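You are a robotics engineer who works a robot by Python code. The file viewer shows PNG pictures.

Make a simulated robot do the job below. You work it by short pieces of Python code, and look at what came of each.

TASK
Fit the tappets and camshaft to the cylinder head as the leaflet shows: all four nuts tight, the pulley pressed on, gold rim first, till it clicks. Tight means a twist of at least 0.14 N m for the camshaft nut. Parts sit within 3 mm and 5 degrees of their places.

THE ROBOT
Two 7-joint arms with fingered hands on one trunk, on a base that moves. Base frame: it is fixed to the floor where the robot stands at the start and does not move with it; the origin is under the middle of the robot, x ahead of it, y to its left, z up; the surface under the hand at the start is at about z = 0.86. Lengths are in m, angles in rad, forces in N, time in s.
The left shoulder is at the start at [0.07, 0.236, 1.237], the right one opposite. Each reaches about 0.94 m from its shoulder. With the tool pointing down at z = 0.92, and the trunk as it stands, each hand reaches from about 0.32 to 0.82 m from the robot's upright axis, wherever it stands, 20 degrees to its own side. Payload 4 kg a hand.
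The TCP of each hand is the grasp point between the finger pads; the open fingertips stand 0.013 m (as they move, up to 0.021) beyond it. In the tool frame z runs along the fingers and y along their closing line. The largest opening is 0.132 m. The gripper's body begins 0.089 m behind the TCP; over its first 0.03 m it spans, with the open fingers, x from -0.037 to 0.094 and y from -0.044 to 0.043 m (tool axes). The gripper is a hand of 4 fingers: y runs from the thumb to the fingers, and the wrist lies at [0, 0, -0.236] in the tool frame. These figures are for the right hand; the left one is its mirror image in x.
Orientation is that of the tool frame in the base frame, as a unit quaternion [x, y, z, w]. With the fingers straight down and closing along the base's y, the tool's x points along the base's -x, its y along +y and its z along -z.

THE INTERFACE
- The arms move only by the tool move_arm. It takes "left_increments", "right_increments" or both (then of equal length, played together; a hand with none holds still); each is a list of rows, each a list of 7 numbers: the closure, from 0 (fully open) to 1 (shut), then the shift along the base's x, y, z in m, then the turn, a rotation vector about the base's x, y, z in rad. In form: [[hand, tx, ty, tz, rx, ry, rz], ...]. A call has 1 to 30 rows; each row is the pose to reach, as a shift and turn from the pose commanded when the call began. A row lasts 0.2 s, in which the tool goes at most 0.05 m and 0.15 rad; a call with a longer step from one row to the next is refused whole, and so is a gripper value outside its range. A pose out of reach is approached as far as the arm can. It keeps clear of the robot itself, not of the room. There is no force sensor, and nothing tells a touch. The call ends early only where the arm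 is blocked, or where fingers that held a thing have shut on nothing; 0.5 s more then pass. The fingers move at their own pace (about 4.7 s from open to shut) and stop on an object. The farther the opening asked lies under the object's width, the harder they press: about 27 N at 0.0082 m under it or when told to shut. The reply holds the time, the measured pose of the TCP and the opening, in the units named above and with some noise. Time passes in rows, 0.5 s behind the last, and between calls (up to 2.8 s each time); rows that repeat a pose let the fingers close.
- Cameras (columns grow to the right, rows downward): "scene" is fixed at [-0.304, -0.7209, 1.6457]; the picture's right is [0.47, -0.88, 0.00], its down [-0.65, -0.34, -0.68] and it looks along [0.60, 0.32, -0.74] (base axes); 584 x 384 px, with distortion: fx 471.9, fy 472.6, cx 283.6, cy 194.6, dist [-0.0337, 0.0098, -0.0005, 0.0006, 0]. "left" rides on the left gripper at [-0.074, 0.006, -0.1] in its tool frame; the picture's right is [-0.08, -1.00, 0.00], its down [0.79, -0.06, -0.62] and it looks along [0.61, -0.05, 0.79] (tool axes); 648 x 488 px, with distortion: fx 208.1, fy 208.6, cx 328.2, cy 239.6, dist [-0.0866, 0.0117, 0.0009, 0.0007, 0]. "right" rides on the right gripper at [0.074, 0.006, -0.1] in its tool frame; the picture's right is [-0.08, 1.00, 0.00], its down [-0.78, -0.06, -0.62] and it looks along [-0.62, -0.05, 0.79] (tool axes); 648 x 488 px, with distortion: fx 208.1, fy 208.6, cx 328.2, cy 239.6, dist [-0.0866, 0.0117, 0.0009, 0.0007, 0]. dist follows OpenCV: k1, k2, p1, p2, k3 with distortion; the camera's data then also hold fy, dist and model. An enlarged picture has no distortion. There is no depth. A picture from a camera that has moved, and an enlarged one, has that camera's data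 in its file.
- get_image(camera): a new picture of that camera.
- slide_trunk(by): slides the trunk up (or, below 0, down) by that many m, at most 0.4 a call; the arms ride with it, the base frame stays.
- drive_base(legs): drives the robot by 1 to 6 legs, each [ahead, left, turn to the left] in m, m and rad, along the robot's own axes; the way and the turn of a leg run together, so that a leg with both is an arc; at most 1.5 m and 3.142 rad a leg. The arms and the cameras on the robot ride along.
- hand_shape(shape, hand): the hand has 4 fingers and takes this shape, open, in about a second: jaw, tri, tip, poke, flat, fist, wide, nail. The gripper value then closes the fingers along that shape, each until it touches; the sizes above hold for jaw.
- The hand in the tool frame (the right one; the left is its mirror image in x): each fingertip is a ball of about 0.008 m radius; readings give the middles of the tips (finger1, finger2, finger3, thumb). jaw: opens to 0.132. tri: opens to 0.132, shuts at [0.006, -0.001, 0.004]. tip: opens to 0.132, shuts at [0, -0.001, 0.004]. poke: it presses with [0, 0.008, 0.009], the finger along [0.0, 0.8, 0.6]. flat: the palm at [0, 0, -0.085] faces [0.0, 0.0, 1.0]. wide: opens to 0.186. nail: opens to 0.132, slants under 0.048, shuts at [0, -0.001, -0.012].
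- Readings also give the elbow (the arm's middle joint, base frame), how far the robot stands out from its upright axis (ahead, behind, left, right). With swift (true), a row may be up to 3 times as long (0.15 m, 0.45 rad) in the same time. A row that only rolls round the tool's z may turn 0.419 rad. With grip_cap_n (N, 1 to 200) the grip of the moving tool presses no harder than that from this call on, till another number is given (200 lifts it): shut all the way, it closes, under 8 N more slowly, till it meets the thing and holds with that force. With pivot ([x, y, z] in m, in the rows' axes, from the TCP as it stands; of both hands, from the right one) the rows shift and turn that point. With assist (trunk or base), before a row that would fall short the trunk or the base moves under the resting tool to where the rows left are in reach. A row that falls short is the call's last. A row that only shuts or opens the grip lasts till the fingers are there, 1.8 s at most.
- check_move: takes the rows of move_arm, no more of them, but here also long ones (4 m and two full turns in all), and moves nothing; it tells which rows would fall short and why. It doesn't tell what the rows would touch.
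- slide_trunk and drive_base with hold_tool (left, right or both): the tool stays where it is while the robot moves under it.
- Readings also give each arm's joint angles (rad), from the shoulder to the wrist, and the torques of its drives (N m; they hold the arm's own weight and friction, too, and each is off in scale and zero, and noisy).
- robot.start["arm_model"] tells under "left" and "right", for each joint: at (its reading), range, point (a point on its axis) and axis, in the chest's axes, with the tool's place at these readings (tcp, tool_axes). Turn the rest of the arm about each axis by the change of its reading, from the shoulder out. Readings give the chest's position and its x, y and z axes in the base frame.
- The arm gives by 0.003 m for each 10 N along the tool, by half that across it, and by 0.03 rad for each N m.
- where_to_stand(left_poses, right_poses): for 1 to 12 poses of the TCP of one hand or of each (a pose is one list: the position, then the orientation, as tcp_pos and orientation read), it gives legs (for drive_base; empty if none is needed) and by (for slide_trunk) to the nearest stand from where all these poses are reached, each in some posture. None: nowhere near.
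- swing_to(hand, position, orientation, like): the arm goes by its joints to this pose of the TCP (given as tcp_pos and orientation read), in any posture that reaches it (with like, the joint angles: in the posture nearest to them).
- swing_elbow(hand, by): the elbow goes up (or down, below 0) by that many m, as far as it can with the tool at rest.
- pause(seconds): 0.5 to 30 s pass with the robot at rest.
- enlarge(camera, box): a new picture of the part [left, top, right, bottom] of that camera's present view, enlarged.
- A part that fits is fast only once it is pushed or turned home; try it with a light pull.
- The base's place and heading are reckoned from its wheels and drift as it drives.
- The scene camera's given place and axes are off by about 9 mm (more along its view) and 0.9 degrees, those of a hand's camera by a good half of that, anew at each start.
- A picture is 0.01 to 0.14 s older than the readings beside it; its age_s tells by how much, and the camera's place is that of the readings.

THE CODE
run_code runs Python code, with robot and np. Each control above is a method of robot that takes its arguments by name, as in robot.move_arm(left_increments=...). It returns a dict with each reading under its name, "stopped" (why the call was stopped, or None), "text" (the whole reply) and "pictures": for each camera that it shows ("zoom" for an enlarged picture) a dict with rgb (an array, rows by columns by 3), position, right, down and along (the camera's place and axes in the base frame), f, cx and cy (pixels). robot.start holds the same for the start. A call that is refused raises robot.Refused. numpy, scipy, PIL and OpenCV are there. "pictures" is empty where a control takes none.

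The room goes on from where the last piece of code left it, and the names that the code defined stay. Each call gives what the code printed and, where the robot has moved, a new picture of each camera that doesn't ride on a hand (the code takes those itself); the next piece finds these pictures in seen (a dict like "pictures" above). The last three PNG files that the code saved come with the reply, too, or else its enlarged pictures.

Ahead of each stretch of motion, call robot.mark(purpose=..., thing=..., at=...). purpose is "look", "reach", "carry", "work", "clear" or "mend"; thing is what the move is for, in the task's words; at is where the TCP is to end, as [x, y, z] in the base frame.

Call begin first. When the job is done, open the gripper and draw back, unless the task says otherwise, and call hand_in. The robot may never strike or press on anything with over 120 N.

Request:
begin()

```text
The code runs in /workdir/runs/start0.
clock: 0.0
left_tcp_pos: [0.4843, -0.0179, 1.1624]
left_orientation: [0.0, 1.0, 0.0, 0.0]
left_grip_width: 0.1317
left_shape: jaw
left_fingertips: [[-0.023, 0.0746, 0.005], [0.0005, 0.0742, 0.0048], [0.023, 0.0745, 0.005], [-0.0001, -0.0755, 0.0039]]
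left_joint angles: [2.29, 0.101, -1.801, 1.532, -1.461, 0.717, -1.754]
left_joint torques: [24.53, 7.96, 4.4, -6.51, -0.29, 0.11, 0.2]
left_elbow: [0.3371, 0.2391, 1.4609]
right_tcp_pos: [0.3067, -0.4697, 1.2474]
right_orientation: [0.0, 1.0, 0.001, -0.001]
right_grip_width: 0.1317
right_shape: jaw
right_fingertips: [[0.0232, 0.0741, 0.0052], [0.0, 0.0743, 0.0047], [-0.0228, 0.0736, 0.0045], [0.0, -0.0757, 0.0037]]
right_joint angles: [0.328, 2.553, -0.084, 1.979, -1.463, 0.983, 0.248]
right_joint torques: [3.78, 10.39, 4.0, -6.09, 0.1, 0.1, 0.02]
right_elbow: [0.0062, -0.4293, 1.5194]
trunk travel left (down, up): [-0.716, 0.224]
robot x, y, heading: [-0.0021, 0.0011, 0.001]
stands out: [0.585, 0.288, 0.305, 0.556]
chest position: [0.0027, -0.0024, 1.2368]
chest axes: [[1.0, 0.0, -0.0024], [0.0, 1.0, 0.0015], [0.0024, -0.0015, 1.0]]
at 0 s; pictures: scene
```

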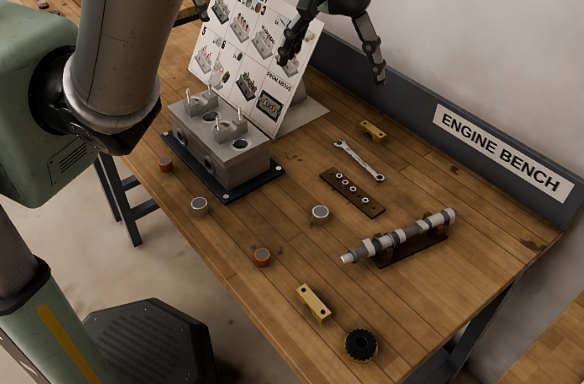

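```python
from PIL import Image
import json
print(robot.start.keys())
print(robot.start['text'] if 'text' in robot.start else '')
print(robot.start['arm_model'])
def save(p,name,scale=1):
    im=Image.fromarray(p['rgb'])
    if scale!=1: im=im.resize((int(im.width*scale),int(im.height*scale)),Image.LANCZOS)
    im.save(name)
r=robot.enlarge(camera='scene',box=[180,0,340,140]); p=r['pictures']['zoom']; print({k:v for k,v in p.items() if k!='rgb'},p['rgb'].shape); save(p,'a.png')
for c,n in (('left','b.png'),('right','c.png')):
    r=robot.get_image(camera=c); p=r['pictures'][c]; print({k:v for k,v in p.items() if k!='rgb'}); save(p,n,1.5)
```

```text
dict_keys(['stopped', 'text', 'clock', 'left_tcp_pos', 'left_orientation', 'left_grip_width', 'left_shape', 'left_fingertips', 'left_joint angles', 'left_joint torques', 'left_elbow', 'right_tcp_pos', 'right_orientation', 'right_grip_width', 'right_shape', 'right_fingertips', 'right_joint angles', 'right_joint torques', 'right_elbow', 'trunk travel left (down, up)', 'robot x, y, heading', 'stands out', 'chest position', 'chest axes', 'pictures', 'arm_model'])
clock: 0.0
left_tcp_pos: [0.4843, -0.0179, 1.1624]
left_orientation: [0.0, 1.0, 0.0, 0.0]
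left_grip_width: 0.1317
left_shape: jaw
left_fingertips: [[-0.023, 0.0746, 0.005], [0.0005, 0.0742, 0.0048], [0.023, 0.0745, 0.005], [-0.0001, -0.0755, 0.0039]]
left_joint angles: [2.29, 0.101, -1.801, 1.532, -1.461, 0.717, -1.754]
left_joint torques: [24.53, 7.96, 4.4, -6.51, -0.29, 0.11, 0.2]
left_elbow: [0.3371, 0.2391, 1.4609]
right_tcp_pos: [0.3067, -0.4697, 1.2474]
right_orientation: [0.0, 1.0, 0.001, -0.001]
right_grip_width: 0.1317
right_shape: jaw
right_fingertips: [[0.0232, 0.0741, 0.0052], [0.0, 0.0743, 0.0047], [-0.0228, 0.0736, 0.0045], [0.0, -0.0757, 0.0037]]
right_joint angles: [0.328, 2.553, -0.084, 1.979, -1.463, 0.983, 0.248]
right_joint torques: [3.78, 10.39, 4.0, -6.09, 0.1, 0.1, 0.02]
right_elbow: [0.0062, -0.4293, 1.5194]
trunk travel left (down, up): [-0.716, 0.224]
robot x, y, heading: [-0.0021, 0.0011, 0.001]
stands out: [0.585, 0.288, 0.305, 0.556]
chest position: [0.0027, -0.0024, 1.2368]
chest axes: [[1.0, 0.0, -0.0024], [0.0, 1.0, 0.0015], [0.0024, -0.0015, 1.0]]
{'left': {'at': [2.28952, 0.10071, -1.80101, 1.5324, -1.46014, 0.71785, -1.75388], 'range': [[-1.15192, 2.96706], [-0.40143, 2.56563], [-2.56563, 2.56563], [0.03491, 2.51327], [-1.46608, 1.46608], [-2.00713, 2.00713], [-3.00197, 3.00197]], 'point': [[0.067, 0.1641, 0.0002], [0.067, 0.2374, 0.0001], [0.1449, 0.2479, 0.0685], [0.3336, 0.2422, 0.2249], [0.4276, -0.0236, 0.2232], [0.4786, -0.0143, 0.1642], [0.4788, -0.0144, 0.1092]], 'axis': [[0.0, -1.0, 0.0015], [-0.6602, 0.0011, 0.7511], [-0.7473, -0.1015, -0.6567], [0.6255, 0.226, -0.7468], [-0.7382, -0.1386, -0.6603], [-0.1821, 0.9833, -0.0028], [-0.0037, 0.0022, 1.0]], 'slides': [False, False, False, False, False, False, False], 'tcp': [0.4795, -0.0148, -0.0721], 'tool_axes': [[-1.0, 0.0, -0.0037], [0.0, 1.0, -0.0022], [0.0037, -0.0022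, -1.0]]}, 'right': {'at': [0.32795, 2.55324, -0.08395, 1.97938, -1.46206, 0.98314, 0.24801], 'range': [[-1.15192, 2.96706], [-0.40143, 2.56563], [-2.56563, 2.56563], [0.03491, 2.51327], [-1.46608, 1.46608], [-2.00713, 2.00713], [-3.00197, 3.00197]], 'point': [[0.067, -0.1604, 0.0007], [0.067, -0.2336, 0.0008], [0.0389, -0.2914, 0.0829], [0.0034, -0.4282, 0.2832], [0.2838, -0.4012, 0.2935], [0.3, -0.4646, 0.2501], [0.3002, -0.4647, 0.1951]], 'axis': [[0.0, -1.0, 0.0015], [-0.9459, -0.0005, -0.3244], [-0.2698, -0.5539, 0.7877], [-0.1, 0.8297, 0.5491], [0.1329, -0.5358, 0.8338], [0.9694, 0.2455, 0.0032], [0.0038, -0.002, -1.0]], 'slides': [False, False, False, False, False, False, False], 'tcp': [0.3009, -0.4651, 0.0138], 'tool_axes': [[-1.0, 0.0, -0.0038], [0.0, 1.0, -0.002], [0.0038, -0.002, -1.0]]}}
{'position': array([-0.304 , -0.7209,  1.6457]), 'right': array([ 0.4689, -0.8832,  0.    ]), 'down': array([-0.6498, -0.345 , -0.6773]), 'along': array([ 0.5982,  0.3176, -0.7357]), 'f': 1287.9, 'cx': 357.0, 'cy': 533.8, 'age_s': 0.026} (385, 584, 3)
{'position': array([ 0.5584, -0.0106,  1.263 ]), 'right': array([ 0.0775, -0.997 , -0.0011]), 'down': array([-0.7848, -0.0617,  0.6166]), 'along': array([-0.6149, -0.0469, -0.7872]), 'f': 208.1, 'cx': 328.2, 'cy': 239.6, 'fy': 208.6, 'dist': array([-0.0866,  0.0117,  0.0009,  0.0007,  0.    ]), 'model': 'radial', 'age_s': 0.021}
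{'position': array([ 0.2319, -0.4649,  1.3487]), 'right': array([0.0768, 0.997 , 0.0022]), 'down': array([ 0.7842, -0.0618,  0.6174]), 'along': array([ 0.6157, -0.0457, -0.7867]), 'f': 208.1, 'cx': 328.2, 'cy': 239.6, 'fy': 208.6, 'dist': array([-0.0866,  0.0117,  0.0009,  0.0007,  0.    ]), 'model': 'radial', 'age_s': 0.022}
at 0 s; pictures: a.png, b.png, c.png
```

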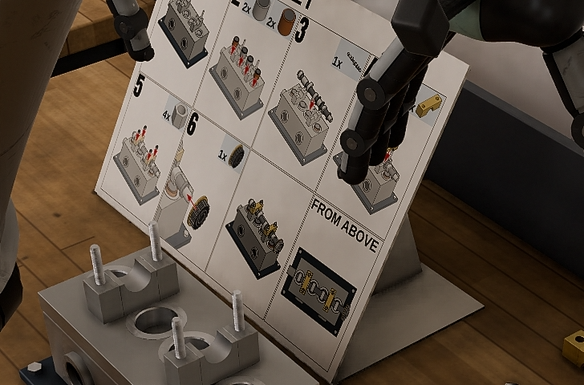

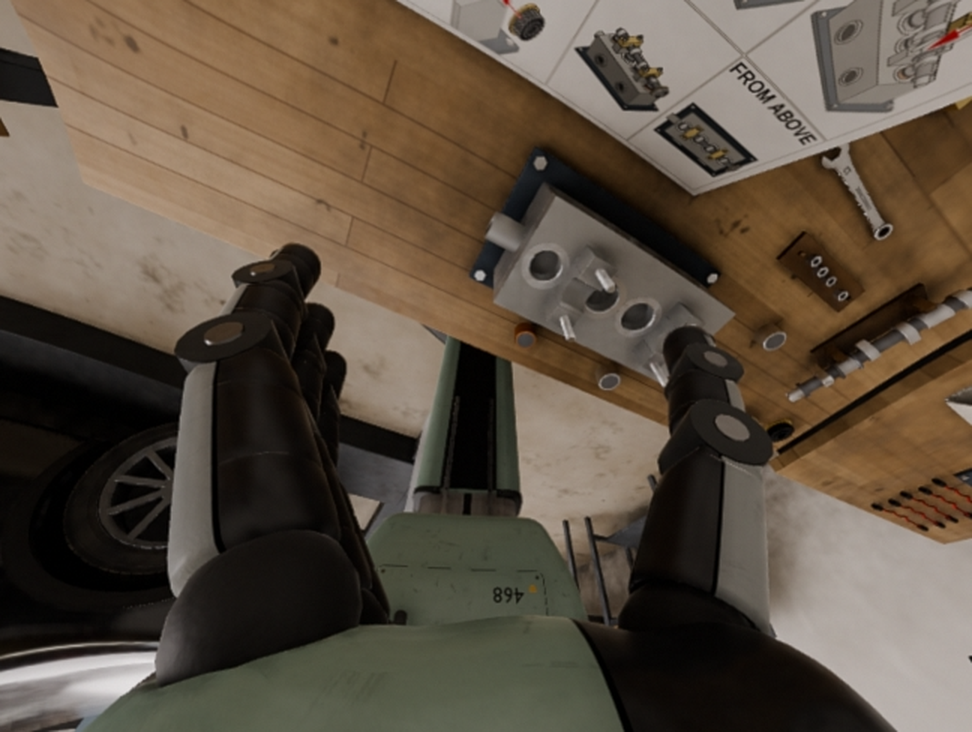

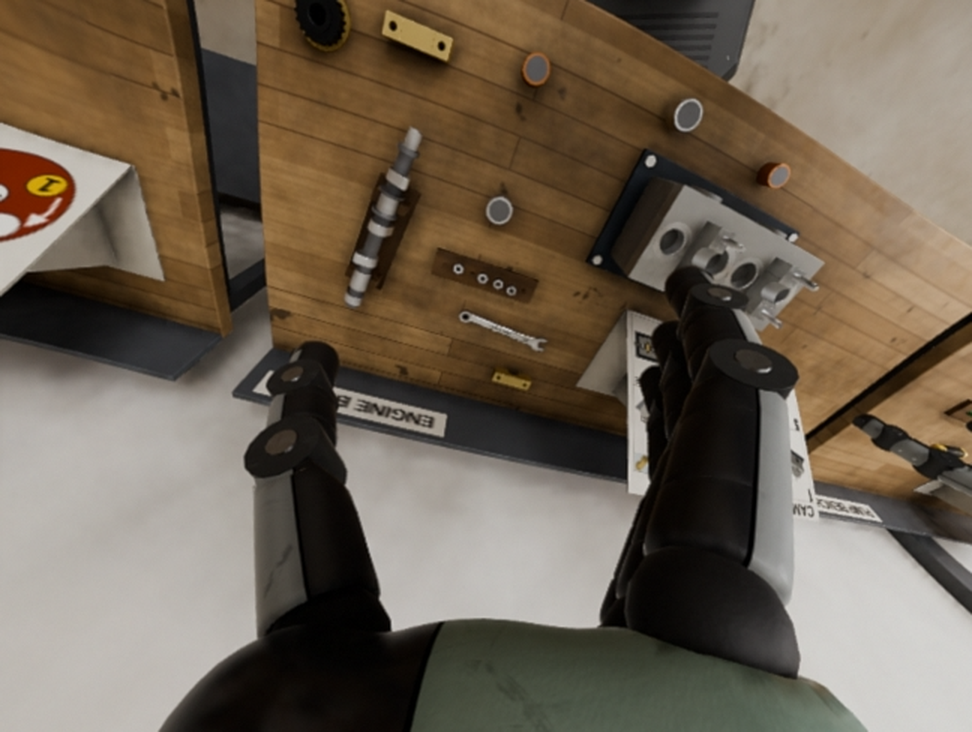

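```python
def zoom(cam,box,name=None,scale=1.6):
    r=robot.enlarge(camera=cam,box=[int(b) for b in box]); p=r['pictures']['zoom']
    if name: save(p,name,scale)
    return p
zoom('scene',[205,0,275,46],'a.png',2)
zoom('scene',[250,0,320,56],'b.png',2)
zoom('scene',[185,22,260,98],'c.png',2)
```

```text
at 0 s; pictures: a.png, b.png, c.png
```

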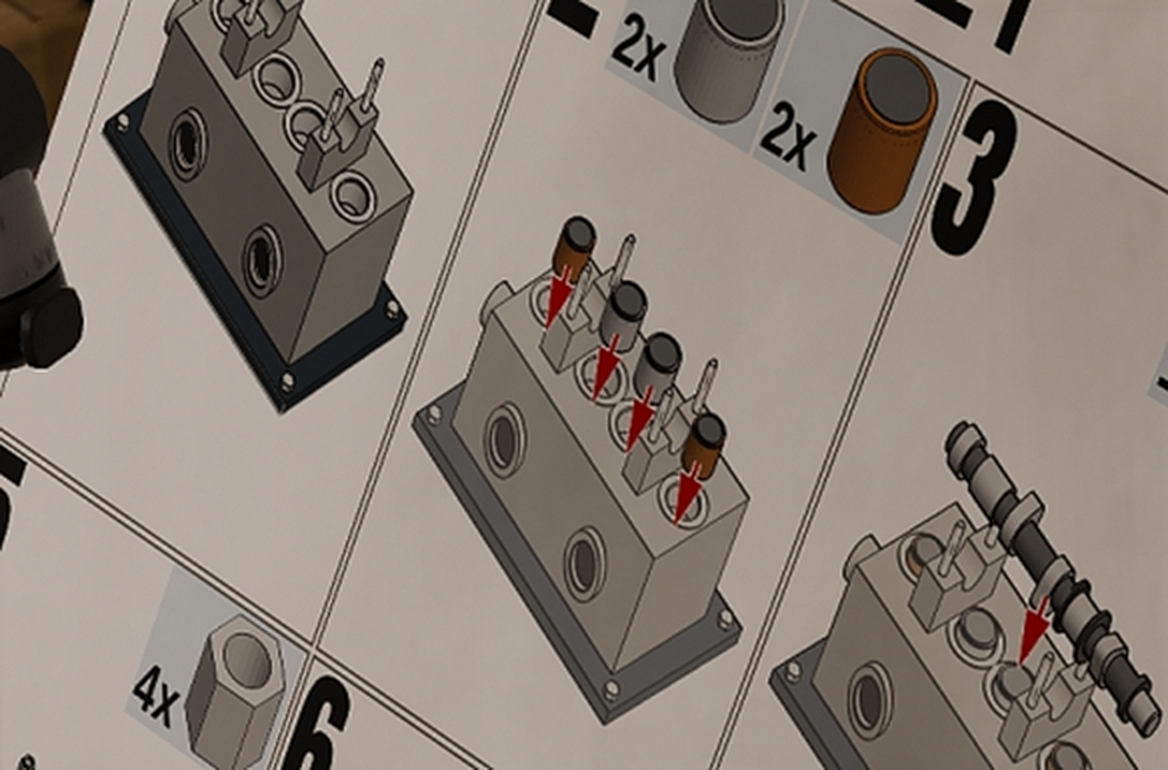

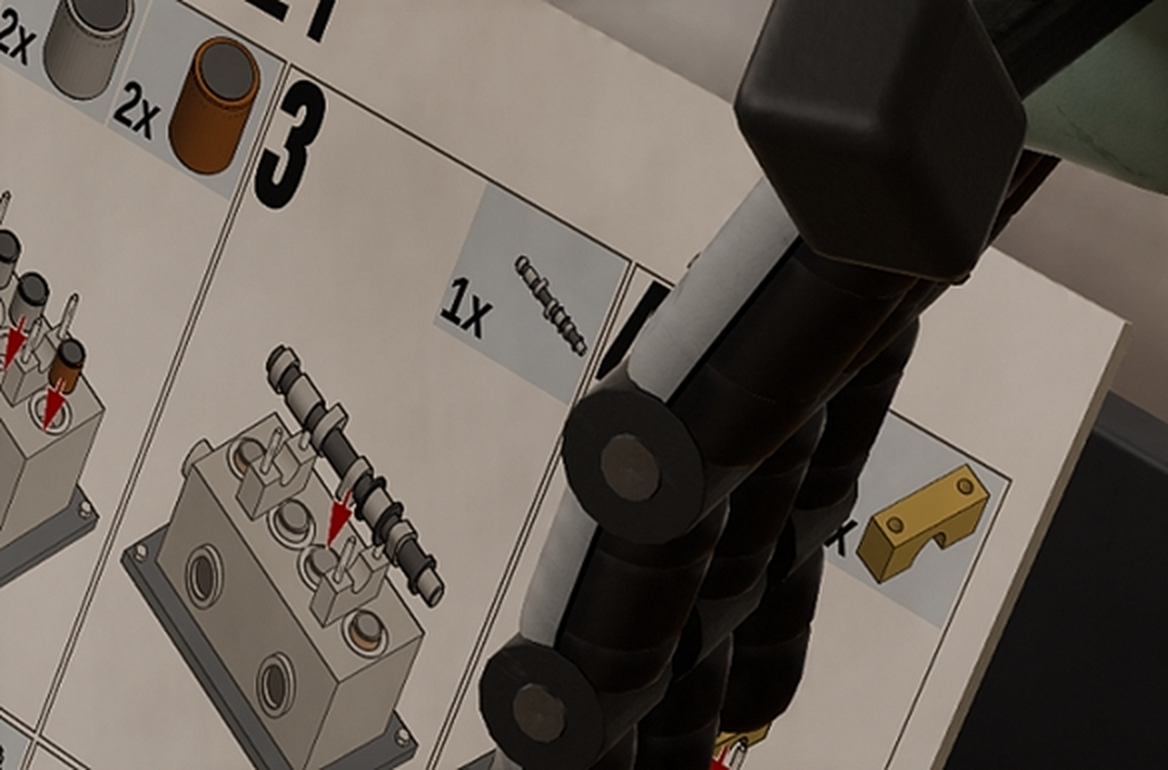

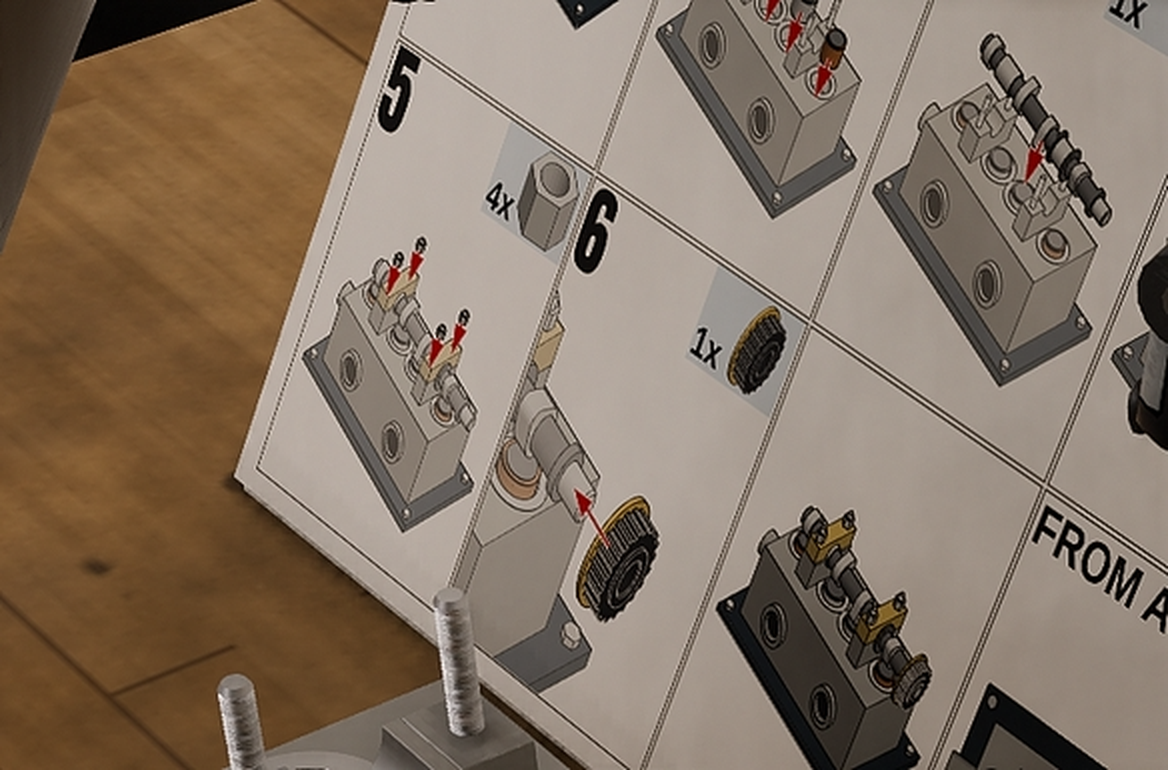

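```python
zoom('scene',[225,65,305,128],'a.png',2)
zoom('scene',[165,80,280,190],'b.png',2)
zoom('left',[420,50,530,140],'c.png',1.8)
```

```text
at 0 s; pictures: a.png, b.png, c.png
```

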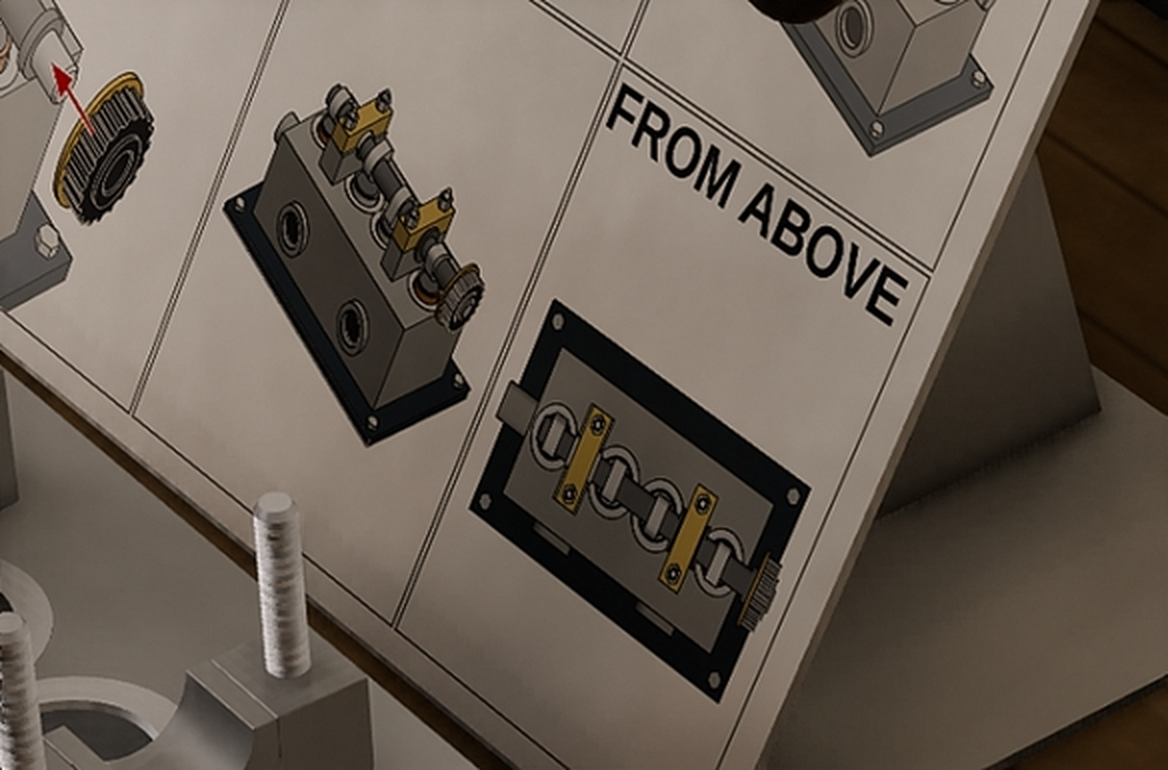

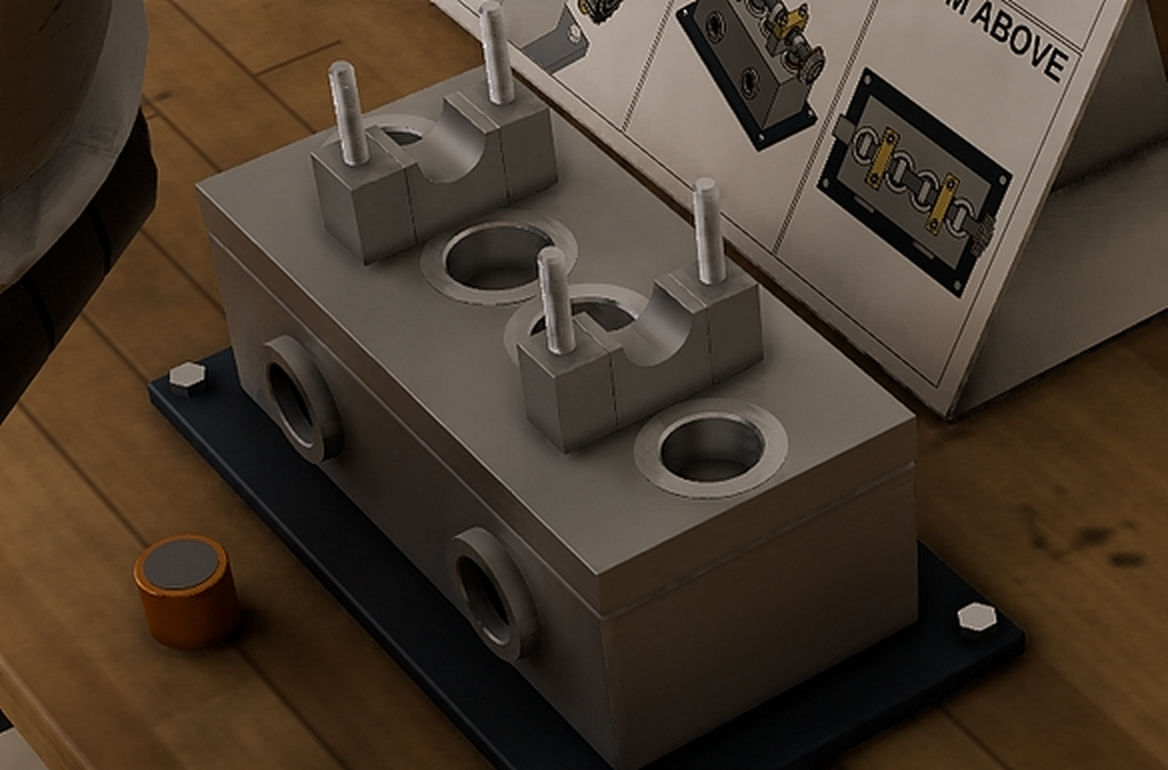

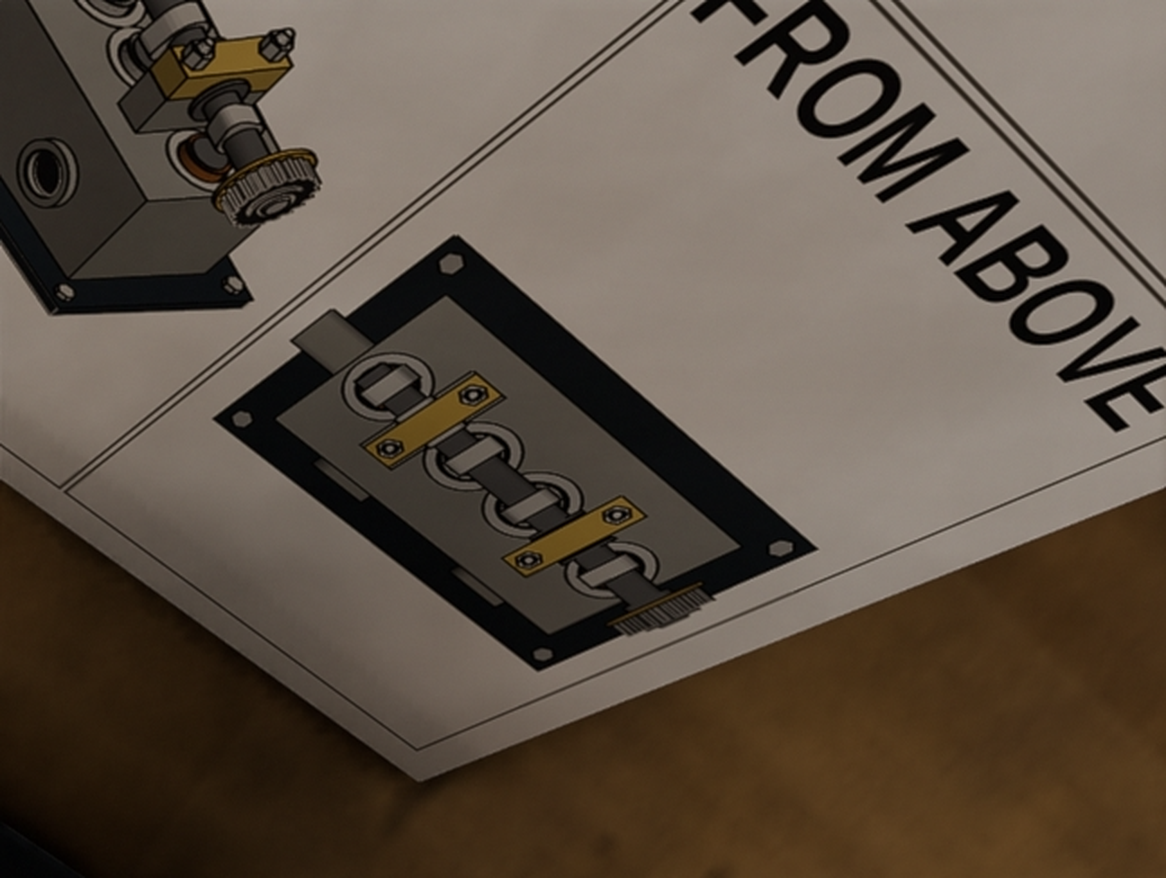

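```python
zoom('scene',[330,195,470,280],'a.png',2)
zoom('scene',[305,110,415,230],'b.png',2)
zoom('scene',[280,275,400,370],'c.png',2)
```

```text
at 0 s; pictures: a.png, b.png, c.png
```

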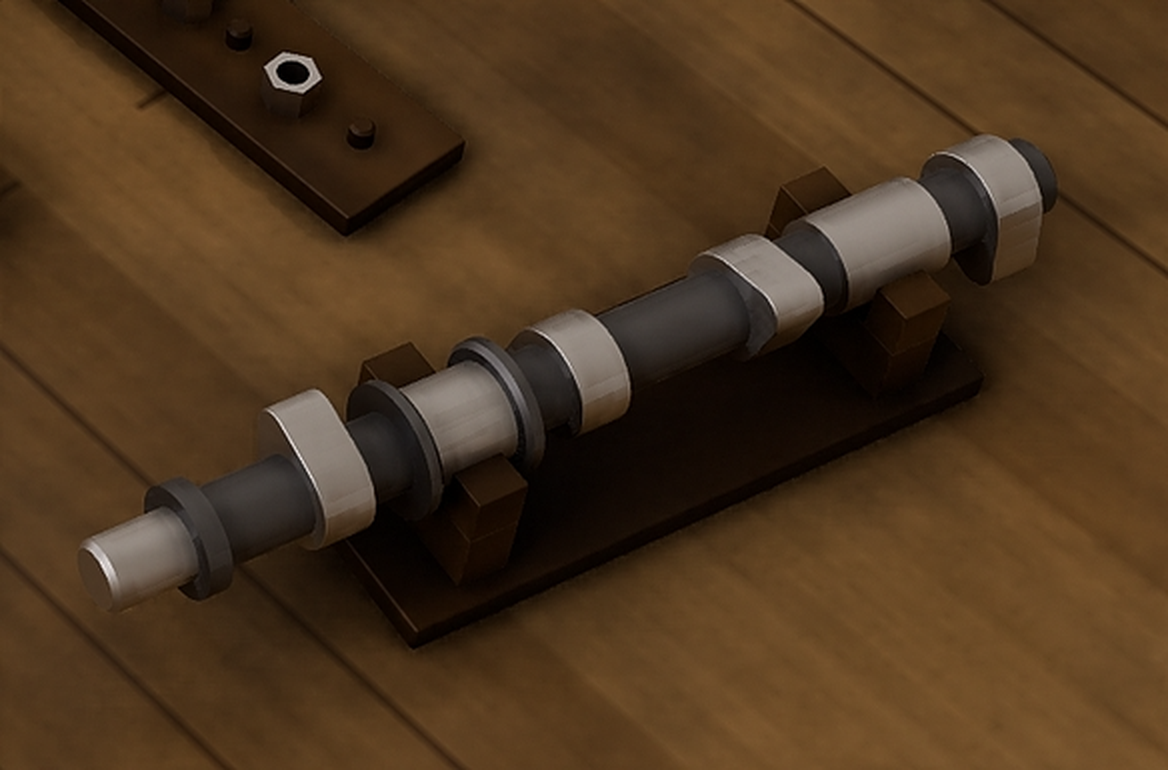

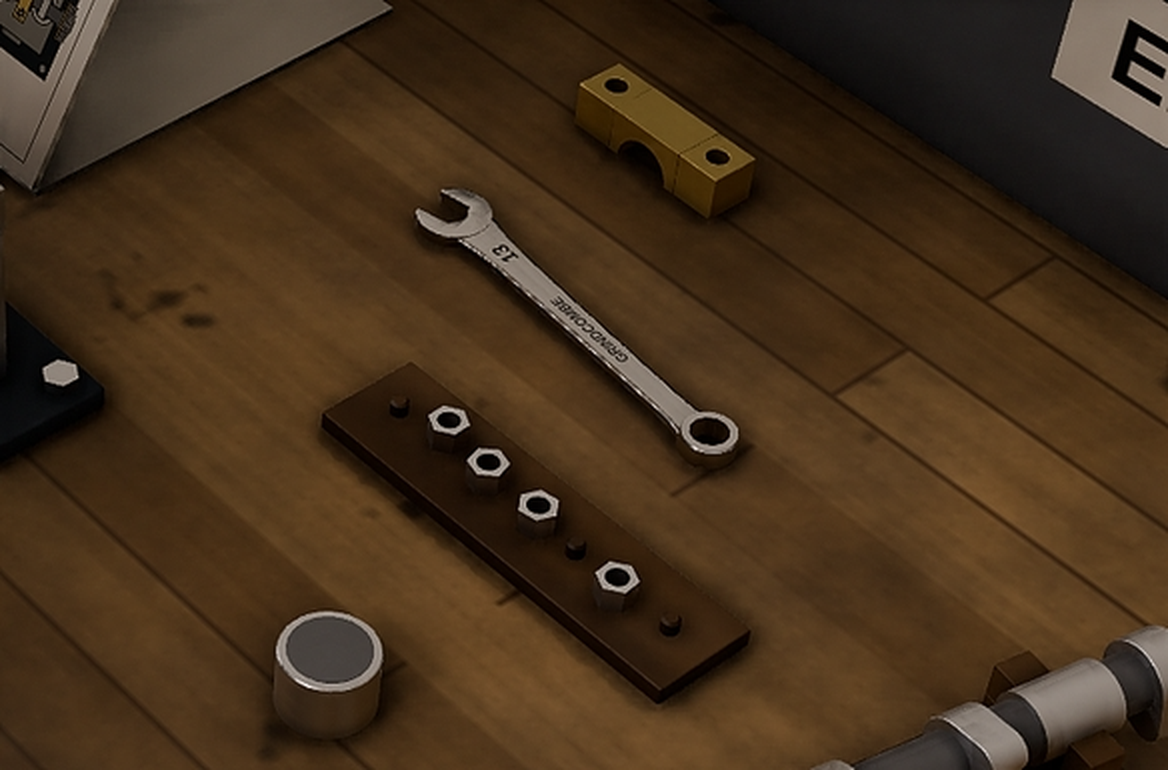

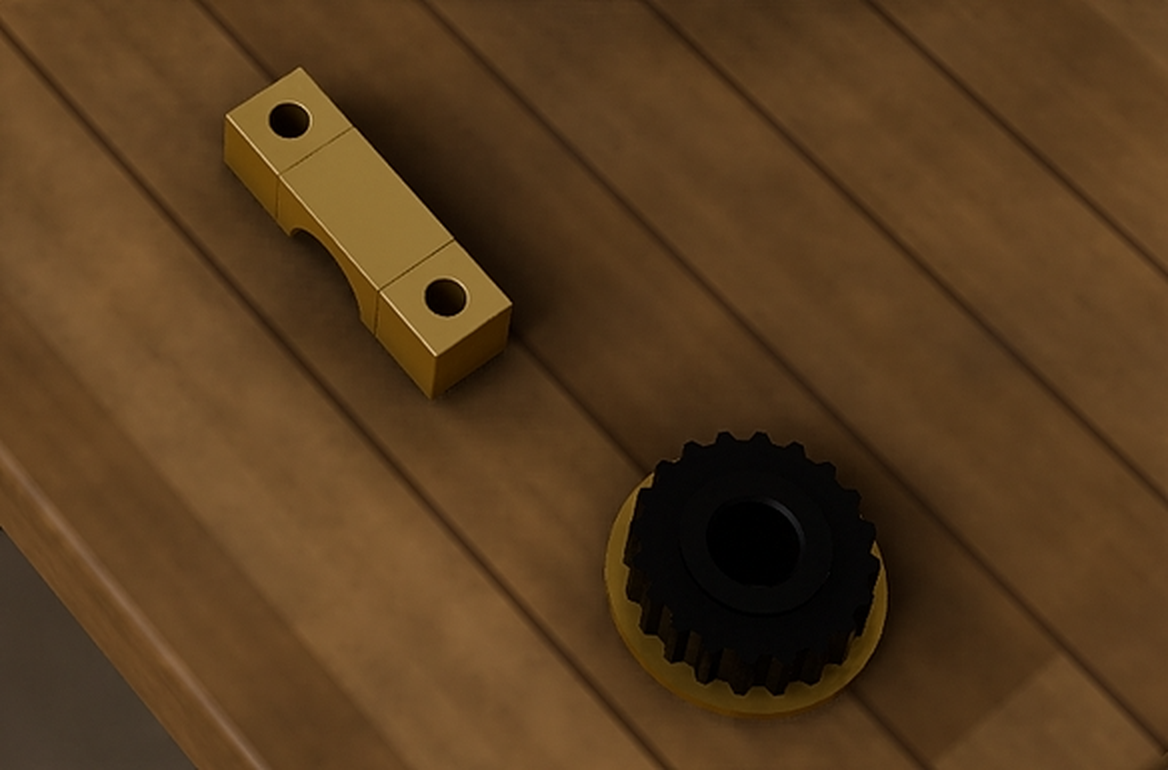

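```python
import cv2
from scipy.spatial.transform import Rotation as Rot
from scipy.optimize import least_squares
np.set_printoptions(precision=4,suppress=True,linewidth=160)
def norm_xy(p,uv):
    uv=np.array(uv,float).reshape(-1,2)
    K=np.array([[p['f'],0,p['cx']],[0,p.get('fy',p['f']),p['cy']],[0,0,1]])
    d=p.get('dist',None)
    if d is None: return (uv-[p['cx'],p['cy']])/[K[0,0],K[1,1]]
    return cv2.undistortPointsIter(uv.reshape(-1,1,2),K,np.array(d,float),None,None,(cv2.TERM_CRITERIA_COUNT|cv2.TERM_CRITERIA_EPS,100,1e-10)).reshape(-1,2)
def camR(p): return np.array([p['right'],p['down'],p['along']]).T
def onplane0(p,uv,z):
    n=norm_xy(p,uv)[0]; d=camR(p)@[n[0],n[1],1]; o=np.array(p['position'])
    return o+d*(z-o[2])/d[2]
S0=robot.get_image(camera='scene')['pictures']['scene']
rl=robot.get_image(camera='left'); L0=rl['pictures']['left']; print(rl.keys())
R0=robot.get_image(camera='right')['pictures']['right']
def tri0(obs):
    A=np.zeros((3,3));b=np.zeros(3);rays=[]
    for p,uv in obs:
        n=norm_xy(p,uv)[0]; d=camR(p)@[n[0],n[1],1]; d/=np.linalg.norm(d); o=np.array(p['position'])
        M=np.eye(3)-np.outer(d,d);A+=M;b+=M@o;rays.append((o,M))
    x=np.linalg.solve(A,b); return x,[round(float(np.linalg.norm(M@(x-o))),4) for o,M in rays]
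s=1/1.5
for n,a,b in [('cuA',(165.5,161.5),(777,176)),('stA',(198.5,203),(688,115)),('cuB',(262,255),(536,69)),('stB',(320.5,211),(499,210)),('capA',(313,299),(417,35)),('pulley',(361,342),(319,12)),('capB',(373,128),(511,382)),('nut4',(364.5,199.5),(458,269)),('nose',(343,261),(415,131)),('tail',(453,213),(352,303)),('bolt',(277.5,168),(598,260)),('bolt2',(225.5,196),(650,160))]:
    print(n,tri0([(S0,a),(R0,np.array(b)*s)]))
```

```text
dict_keys(['stopped', 'text', 'taken', 'pictures'])
cuA (array([ 0.3058, -0.0605,  0.8551]), [0.0101, 0.0101])
stA (array([ 0.2313, -0.211 ,  0.8501]), [0.0076, 0.0076])
cuB (array([ 0.1753, -0.4101,  0.845 ]), [0.0053, 0.0053])
stB (array([ 0.3439, -0.4659,  0.8394]), [0.0044, 0.0044])
capA (array([ 0.1299, -0.5497,  0.8477]), [0.004, 0.004])
pulley (array([ 0.0934, -0.663 ,  0.8424]), [0.0042, 0.0042])
capB (array([ 0.7385, -0.4564,  0.791 ]), [0.0021, 0.0021])
nut4 (array([ 0.4376, -0.5406,  0.825 ]), [0.001, 0.001])
nose (array([ 0.2297, -0.5686,  0.8588]), [0.0035, 0.0035])
tail (array([ 0.472 , -0.7363,  0.8498]), [0.0012, 0.0012])
bolt (array([ 0.4438, -0.2991,  0.8148]), [0.0066, 0.0066])
bolt2 (array([ 0.2862, -0.2472,  0.8379]), [0.007, 0.007])
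at 0 s; pictures: none, as the robot has not moved
```

```python
for i in range(5):
    r=robot.get_image(camera='right'); p=r['pictures']['right']; print(p['position'],p['along'],p['right'])
print(r['text'],r['taken'])
Z={}
Z['L1']=zoom('left',[305,90,415,230],'a.png',2)
Z['L2']=zoom('left',[390,160,540,272],'b.png',2)
Z['L3']=zoom('left',[505,90,648,300],'c.png',2)
for k in Z: print({kk:v for kk,v in Z[k].items() if kk!='rgb'})
```

```text
[ 0.2319 -0.4649  1.3487] [ 0.6157 -0.0457 -0.7867] [0.0768 0.997  0.0022]
[ 0.2319 -0.4649  1.3487] [ 0.6157 -0.0457 -0.7867] [0.0768 0.997  0.0022]
[ 0.2319 -0.4649  1.3487] [ 0.6157 -0.0457 -0.7867] [0.0768 0.997  0.0022]
[ 0.2319 -0.4649  1.3487] [ 0.6157 -0.0457 -0.7867] [0.0768 0.997  0.0022]
[ 0.2319 -0.4649  1.3487] [ 0.6157 -0.0457 -0.7867] [0.0768 0.997  0.0022]
taken 
{'position': array([ 0.5584, -0.0106,  1.263 ]), 'right': array([ 0.0775, -0.997 , -0.0011]), 'down': array([-0.7848, -0.0617,  0.6166]), 'along': array([-0.6149, -0.0469, -0.7872]), 'f': 678.3, 'cx': 213.3, 'cy': 518.8, 'age_s': 0.021}
{'position': array([ 0.5584, -0.0106,  1.263 ]), 'right': array([ 0.0775, -0.997 , -0.0011]), 'down': array([-0.7848, -0.0617,  0.6166]), 'along': array([-0.6149, -0.0469, -0.7872]), 'f': 779.8, 'cx': -233.7, 'cy': 343.6, 'age_s': 0.021}
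{'position': array([ 0.5584, -0.0106,  1.263 ]), 'right': array([ 0.0775, -0.997 , -0.0011]), 'down': array([-0.7848, -0.0617,  0.6166]), 'along': array([-0.6149, -0.0469, -0.7872]), 'f': 407.8, 'cx': -128.3, 'cy': 349.0, 'age_s': 0.021}
at 0 s; pictures: a.png, b.png, c.png
```

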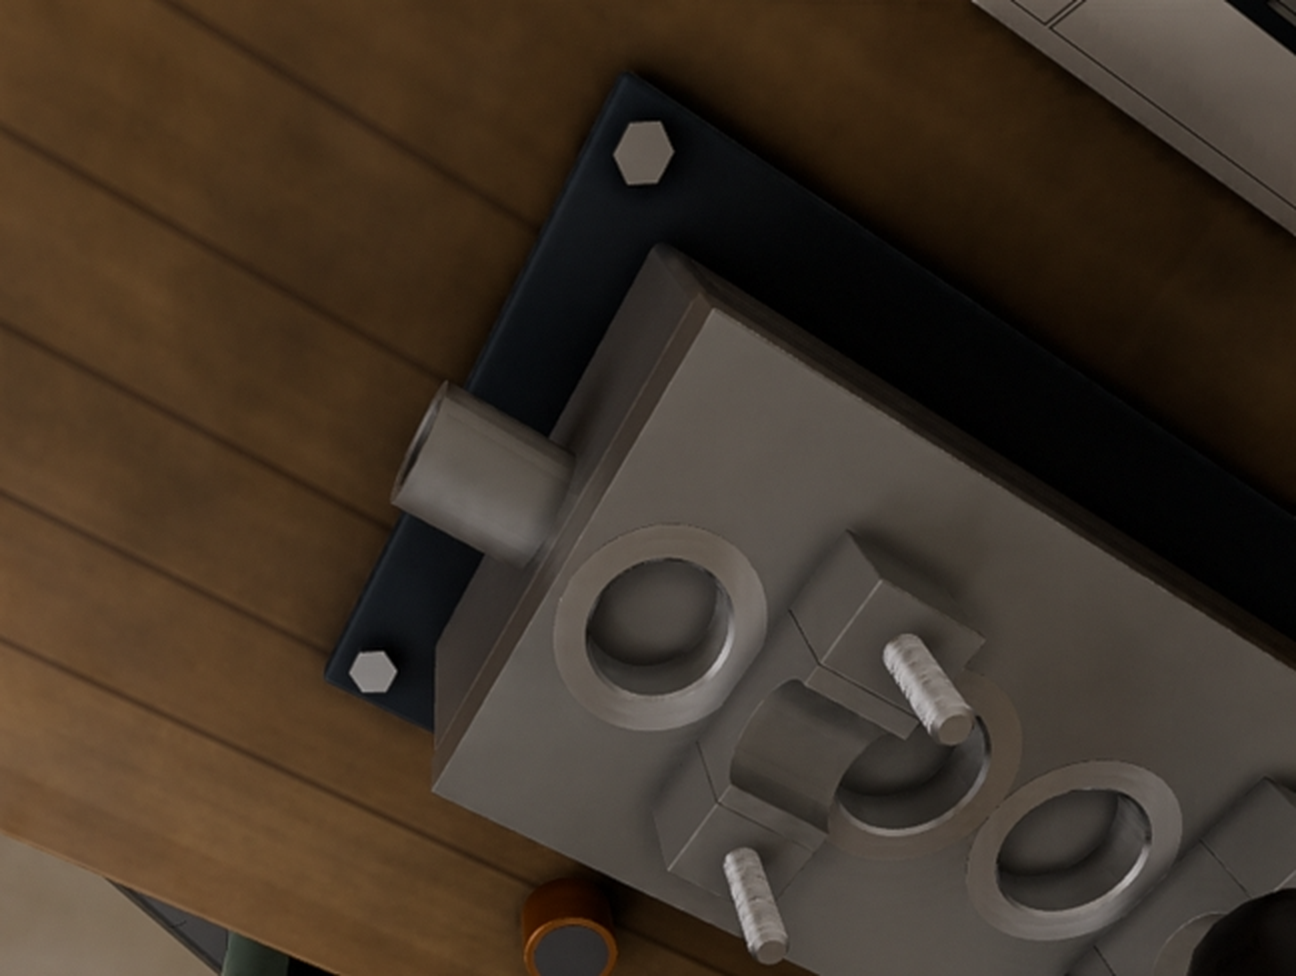

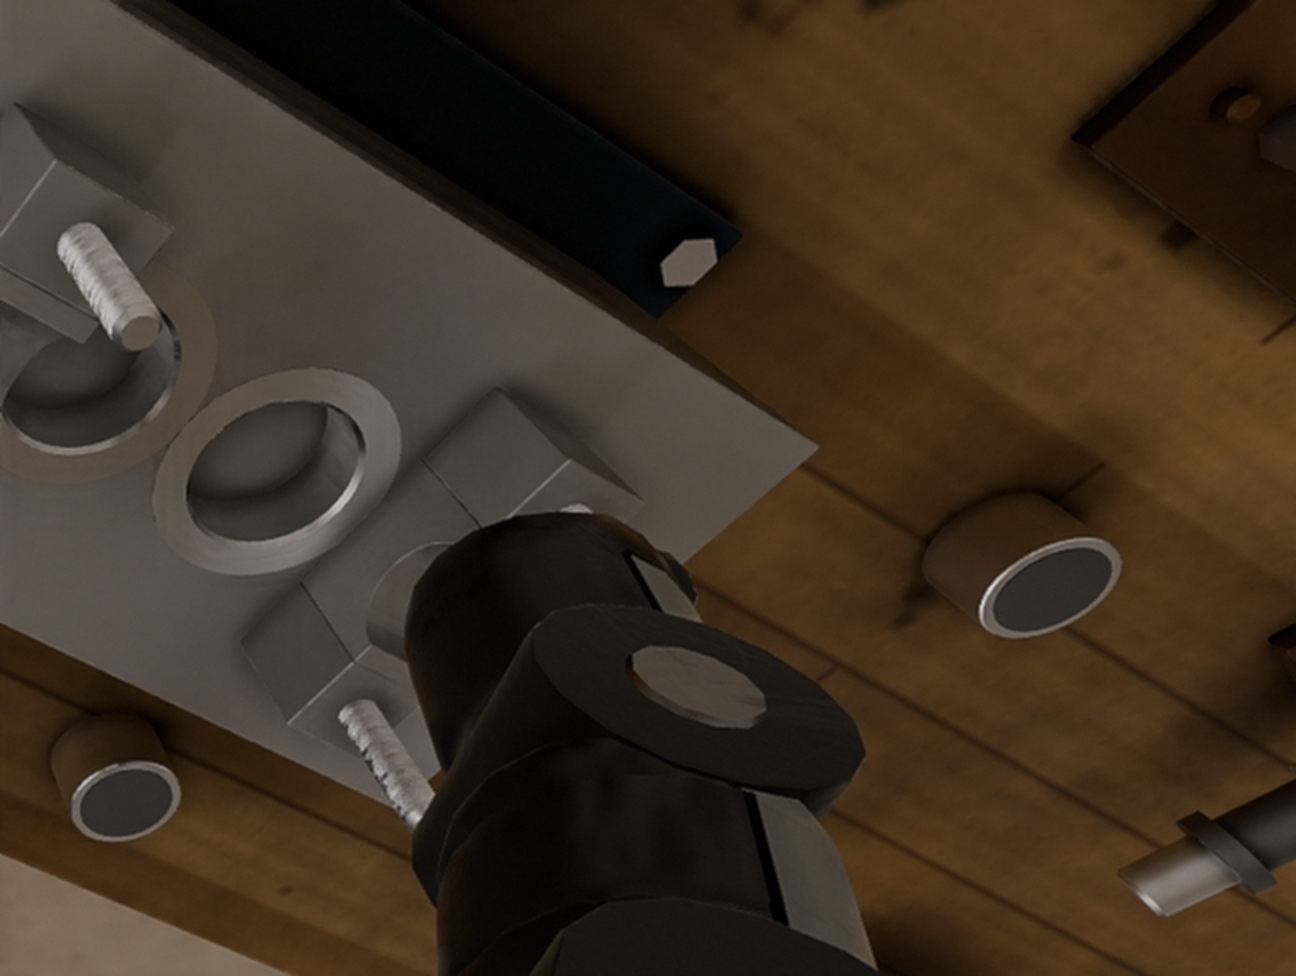

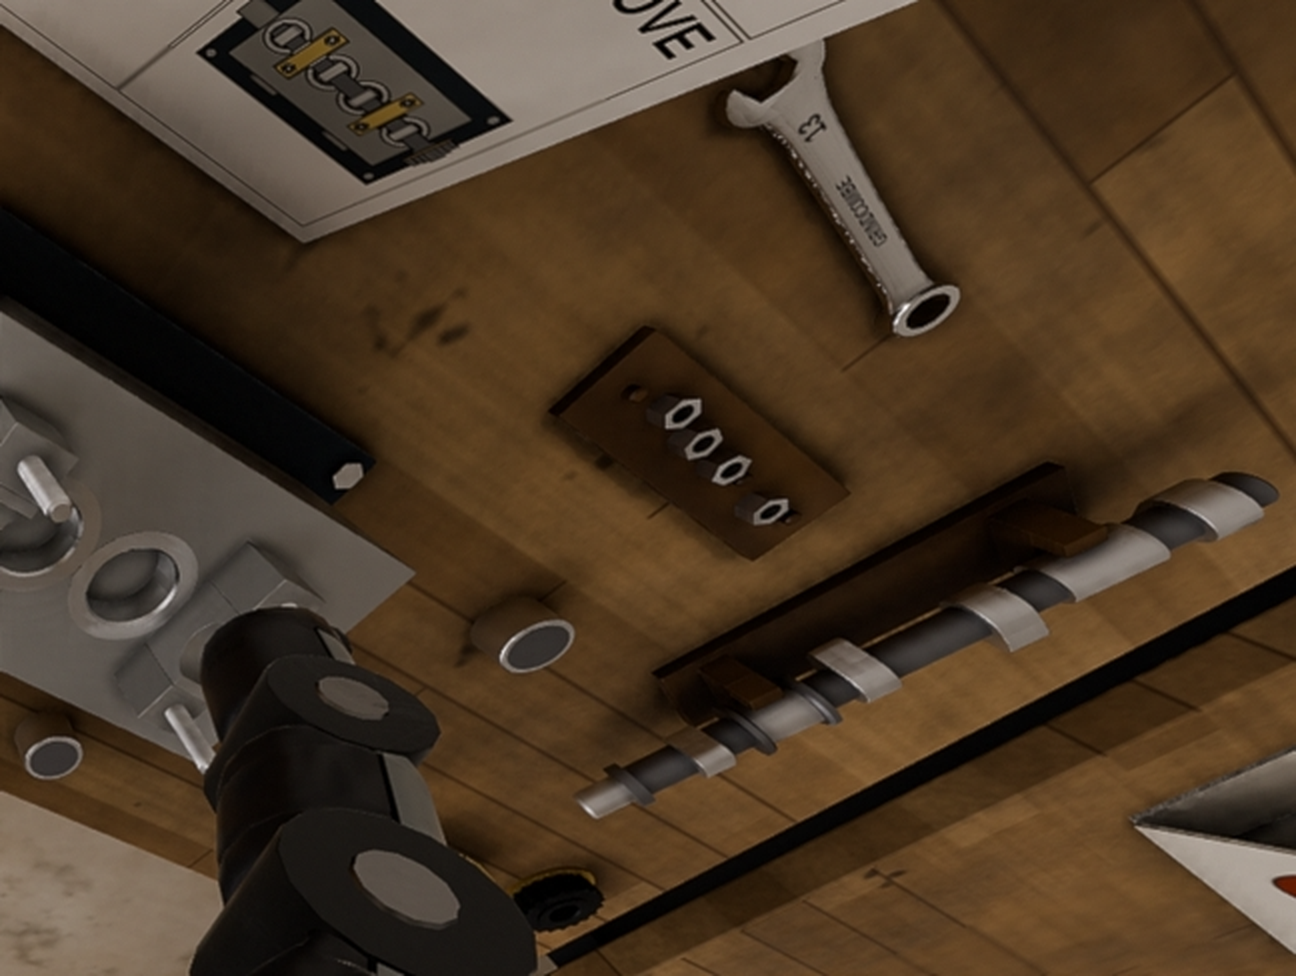

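```python
Z['R1']=zoom('right',[385,58,555,225],'a.png',2)
Z['R2']=zoom('right',[220,80,400,265],'b.png',2)
Z['R3']=zoom('right',[190,0,380,100],'c.png',2)
```

```text
at 0 s; pictures: a.png, b.png, c.png
```

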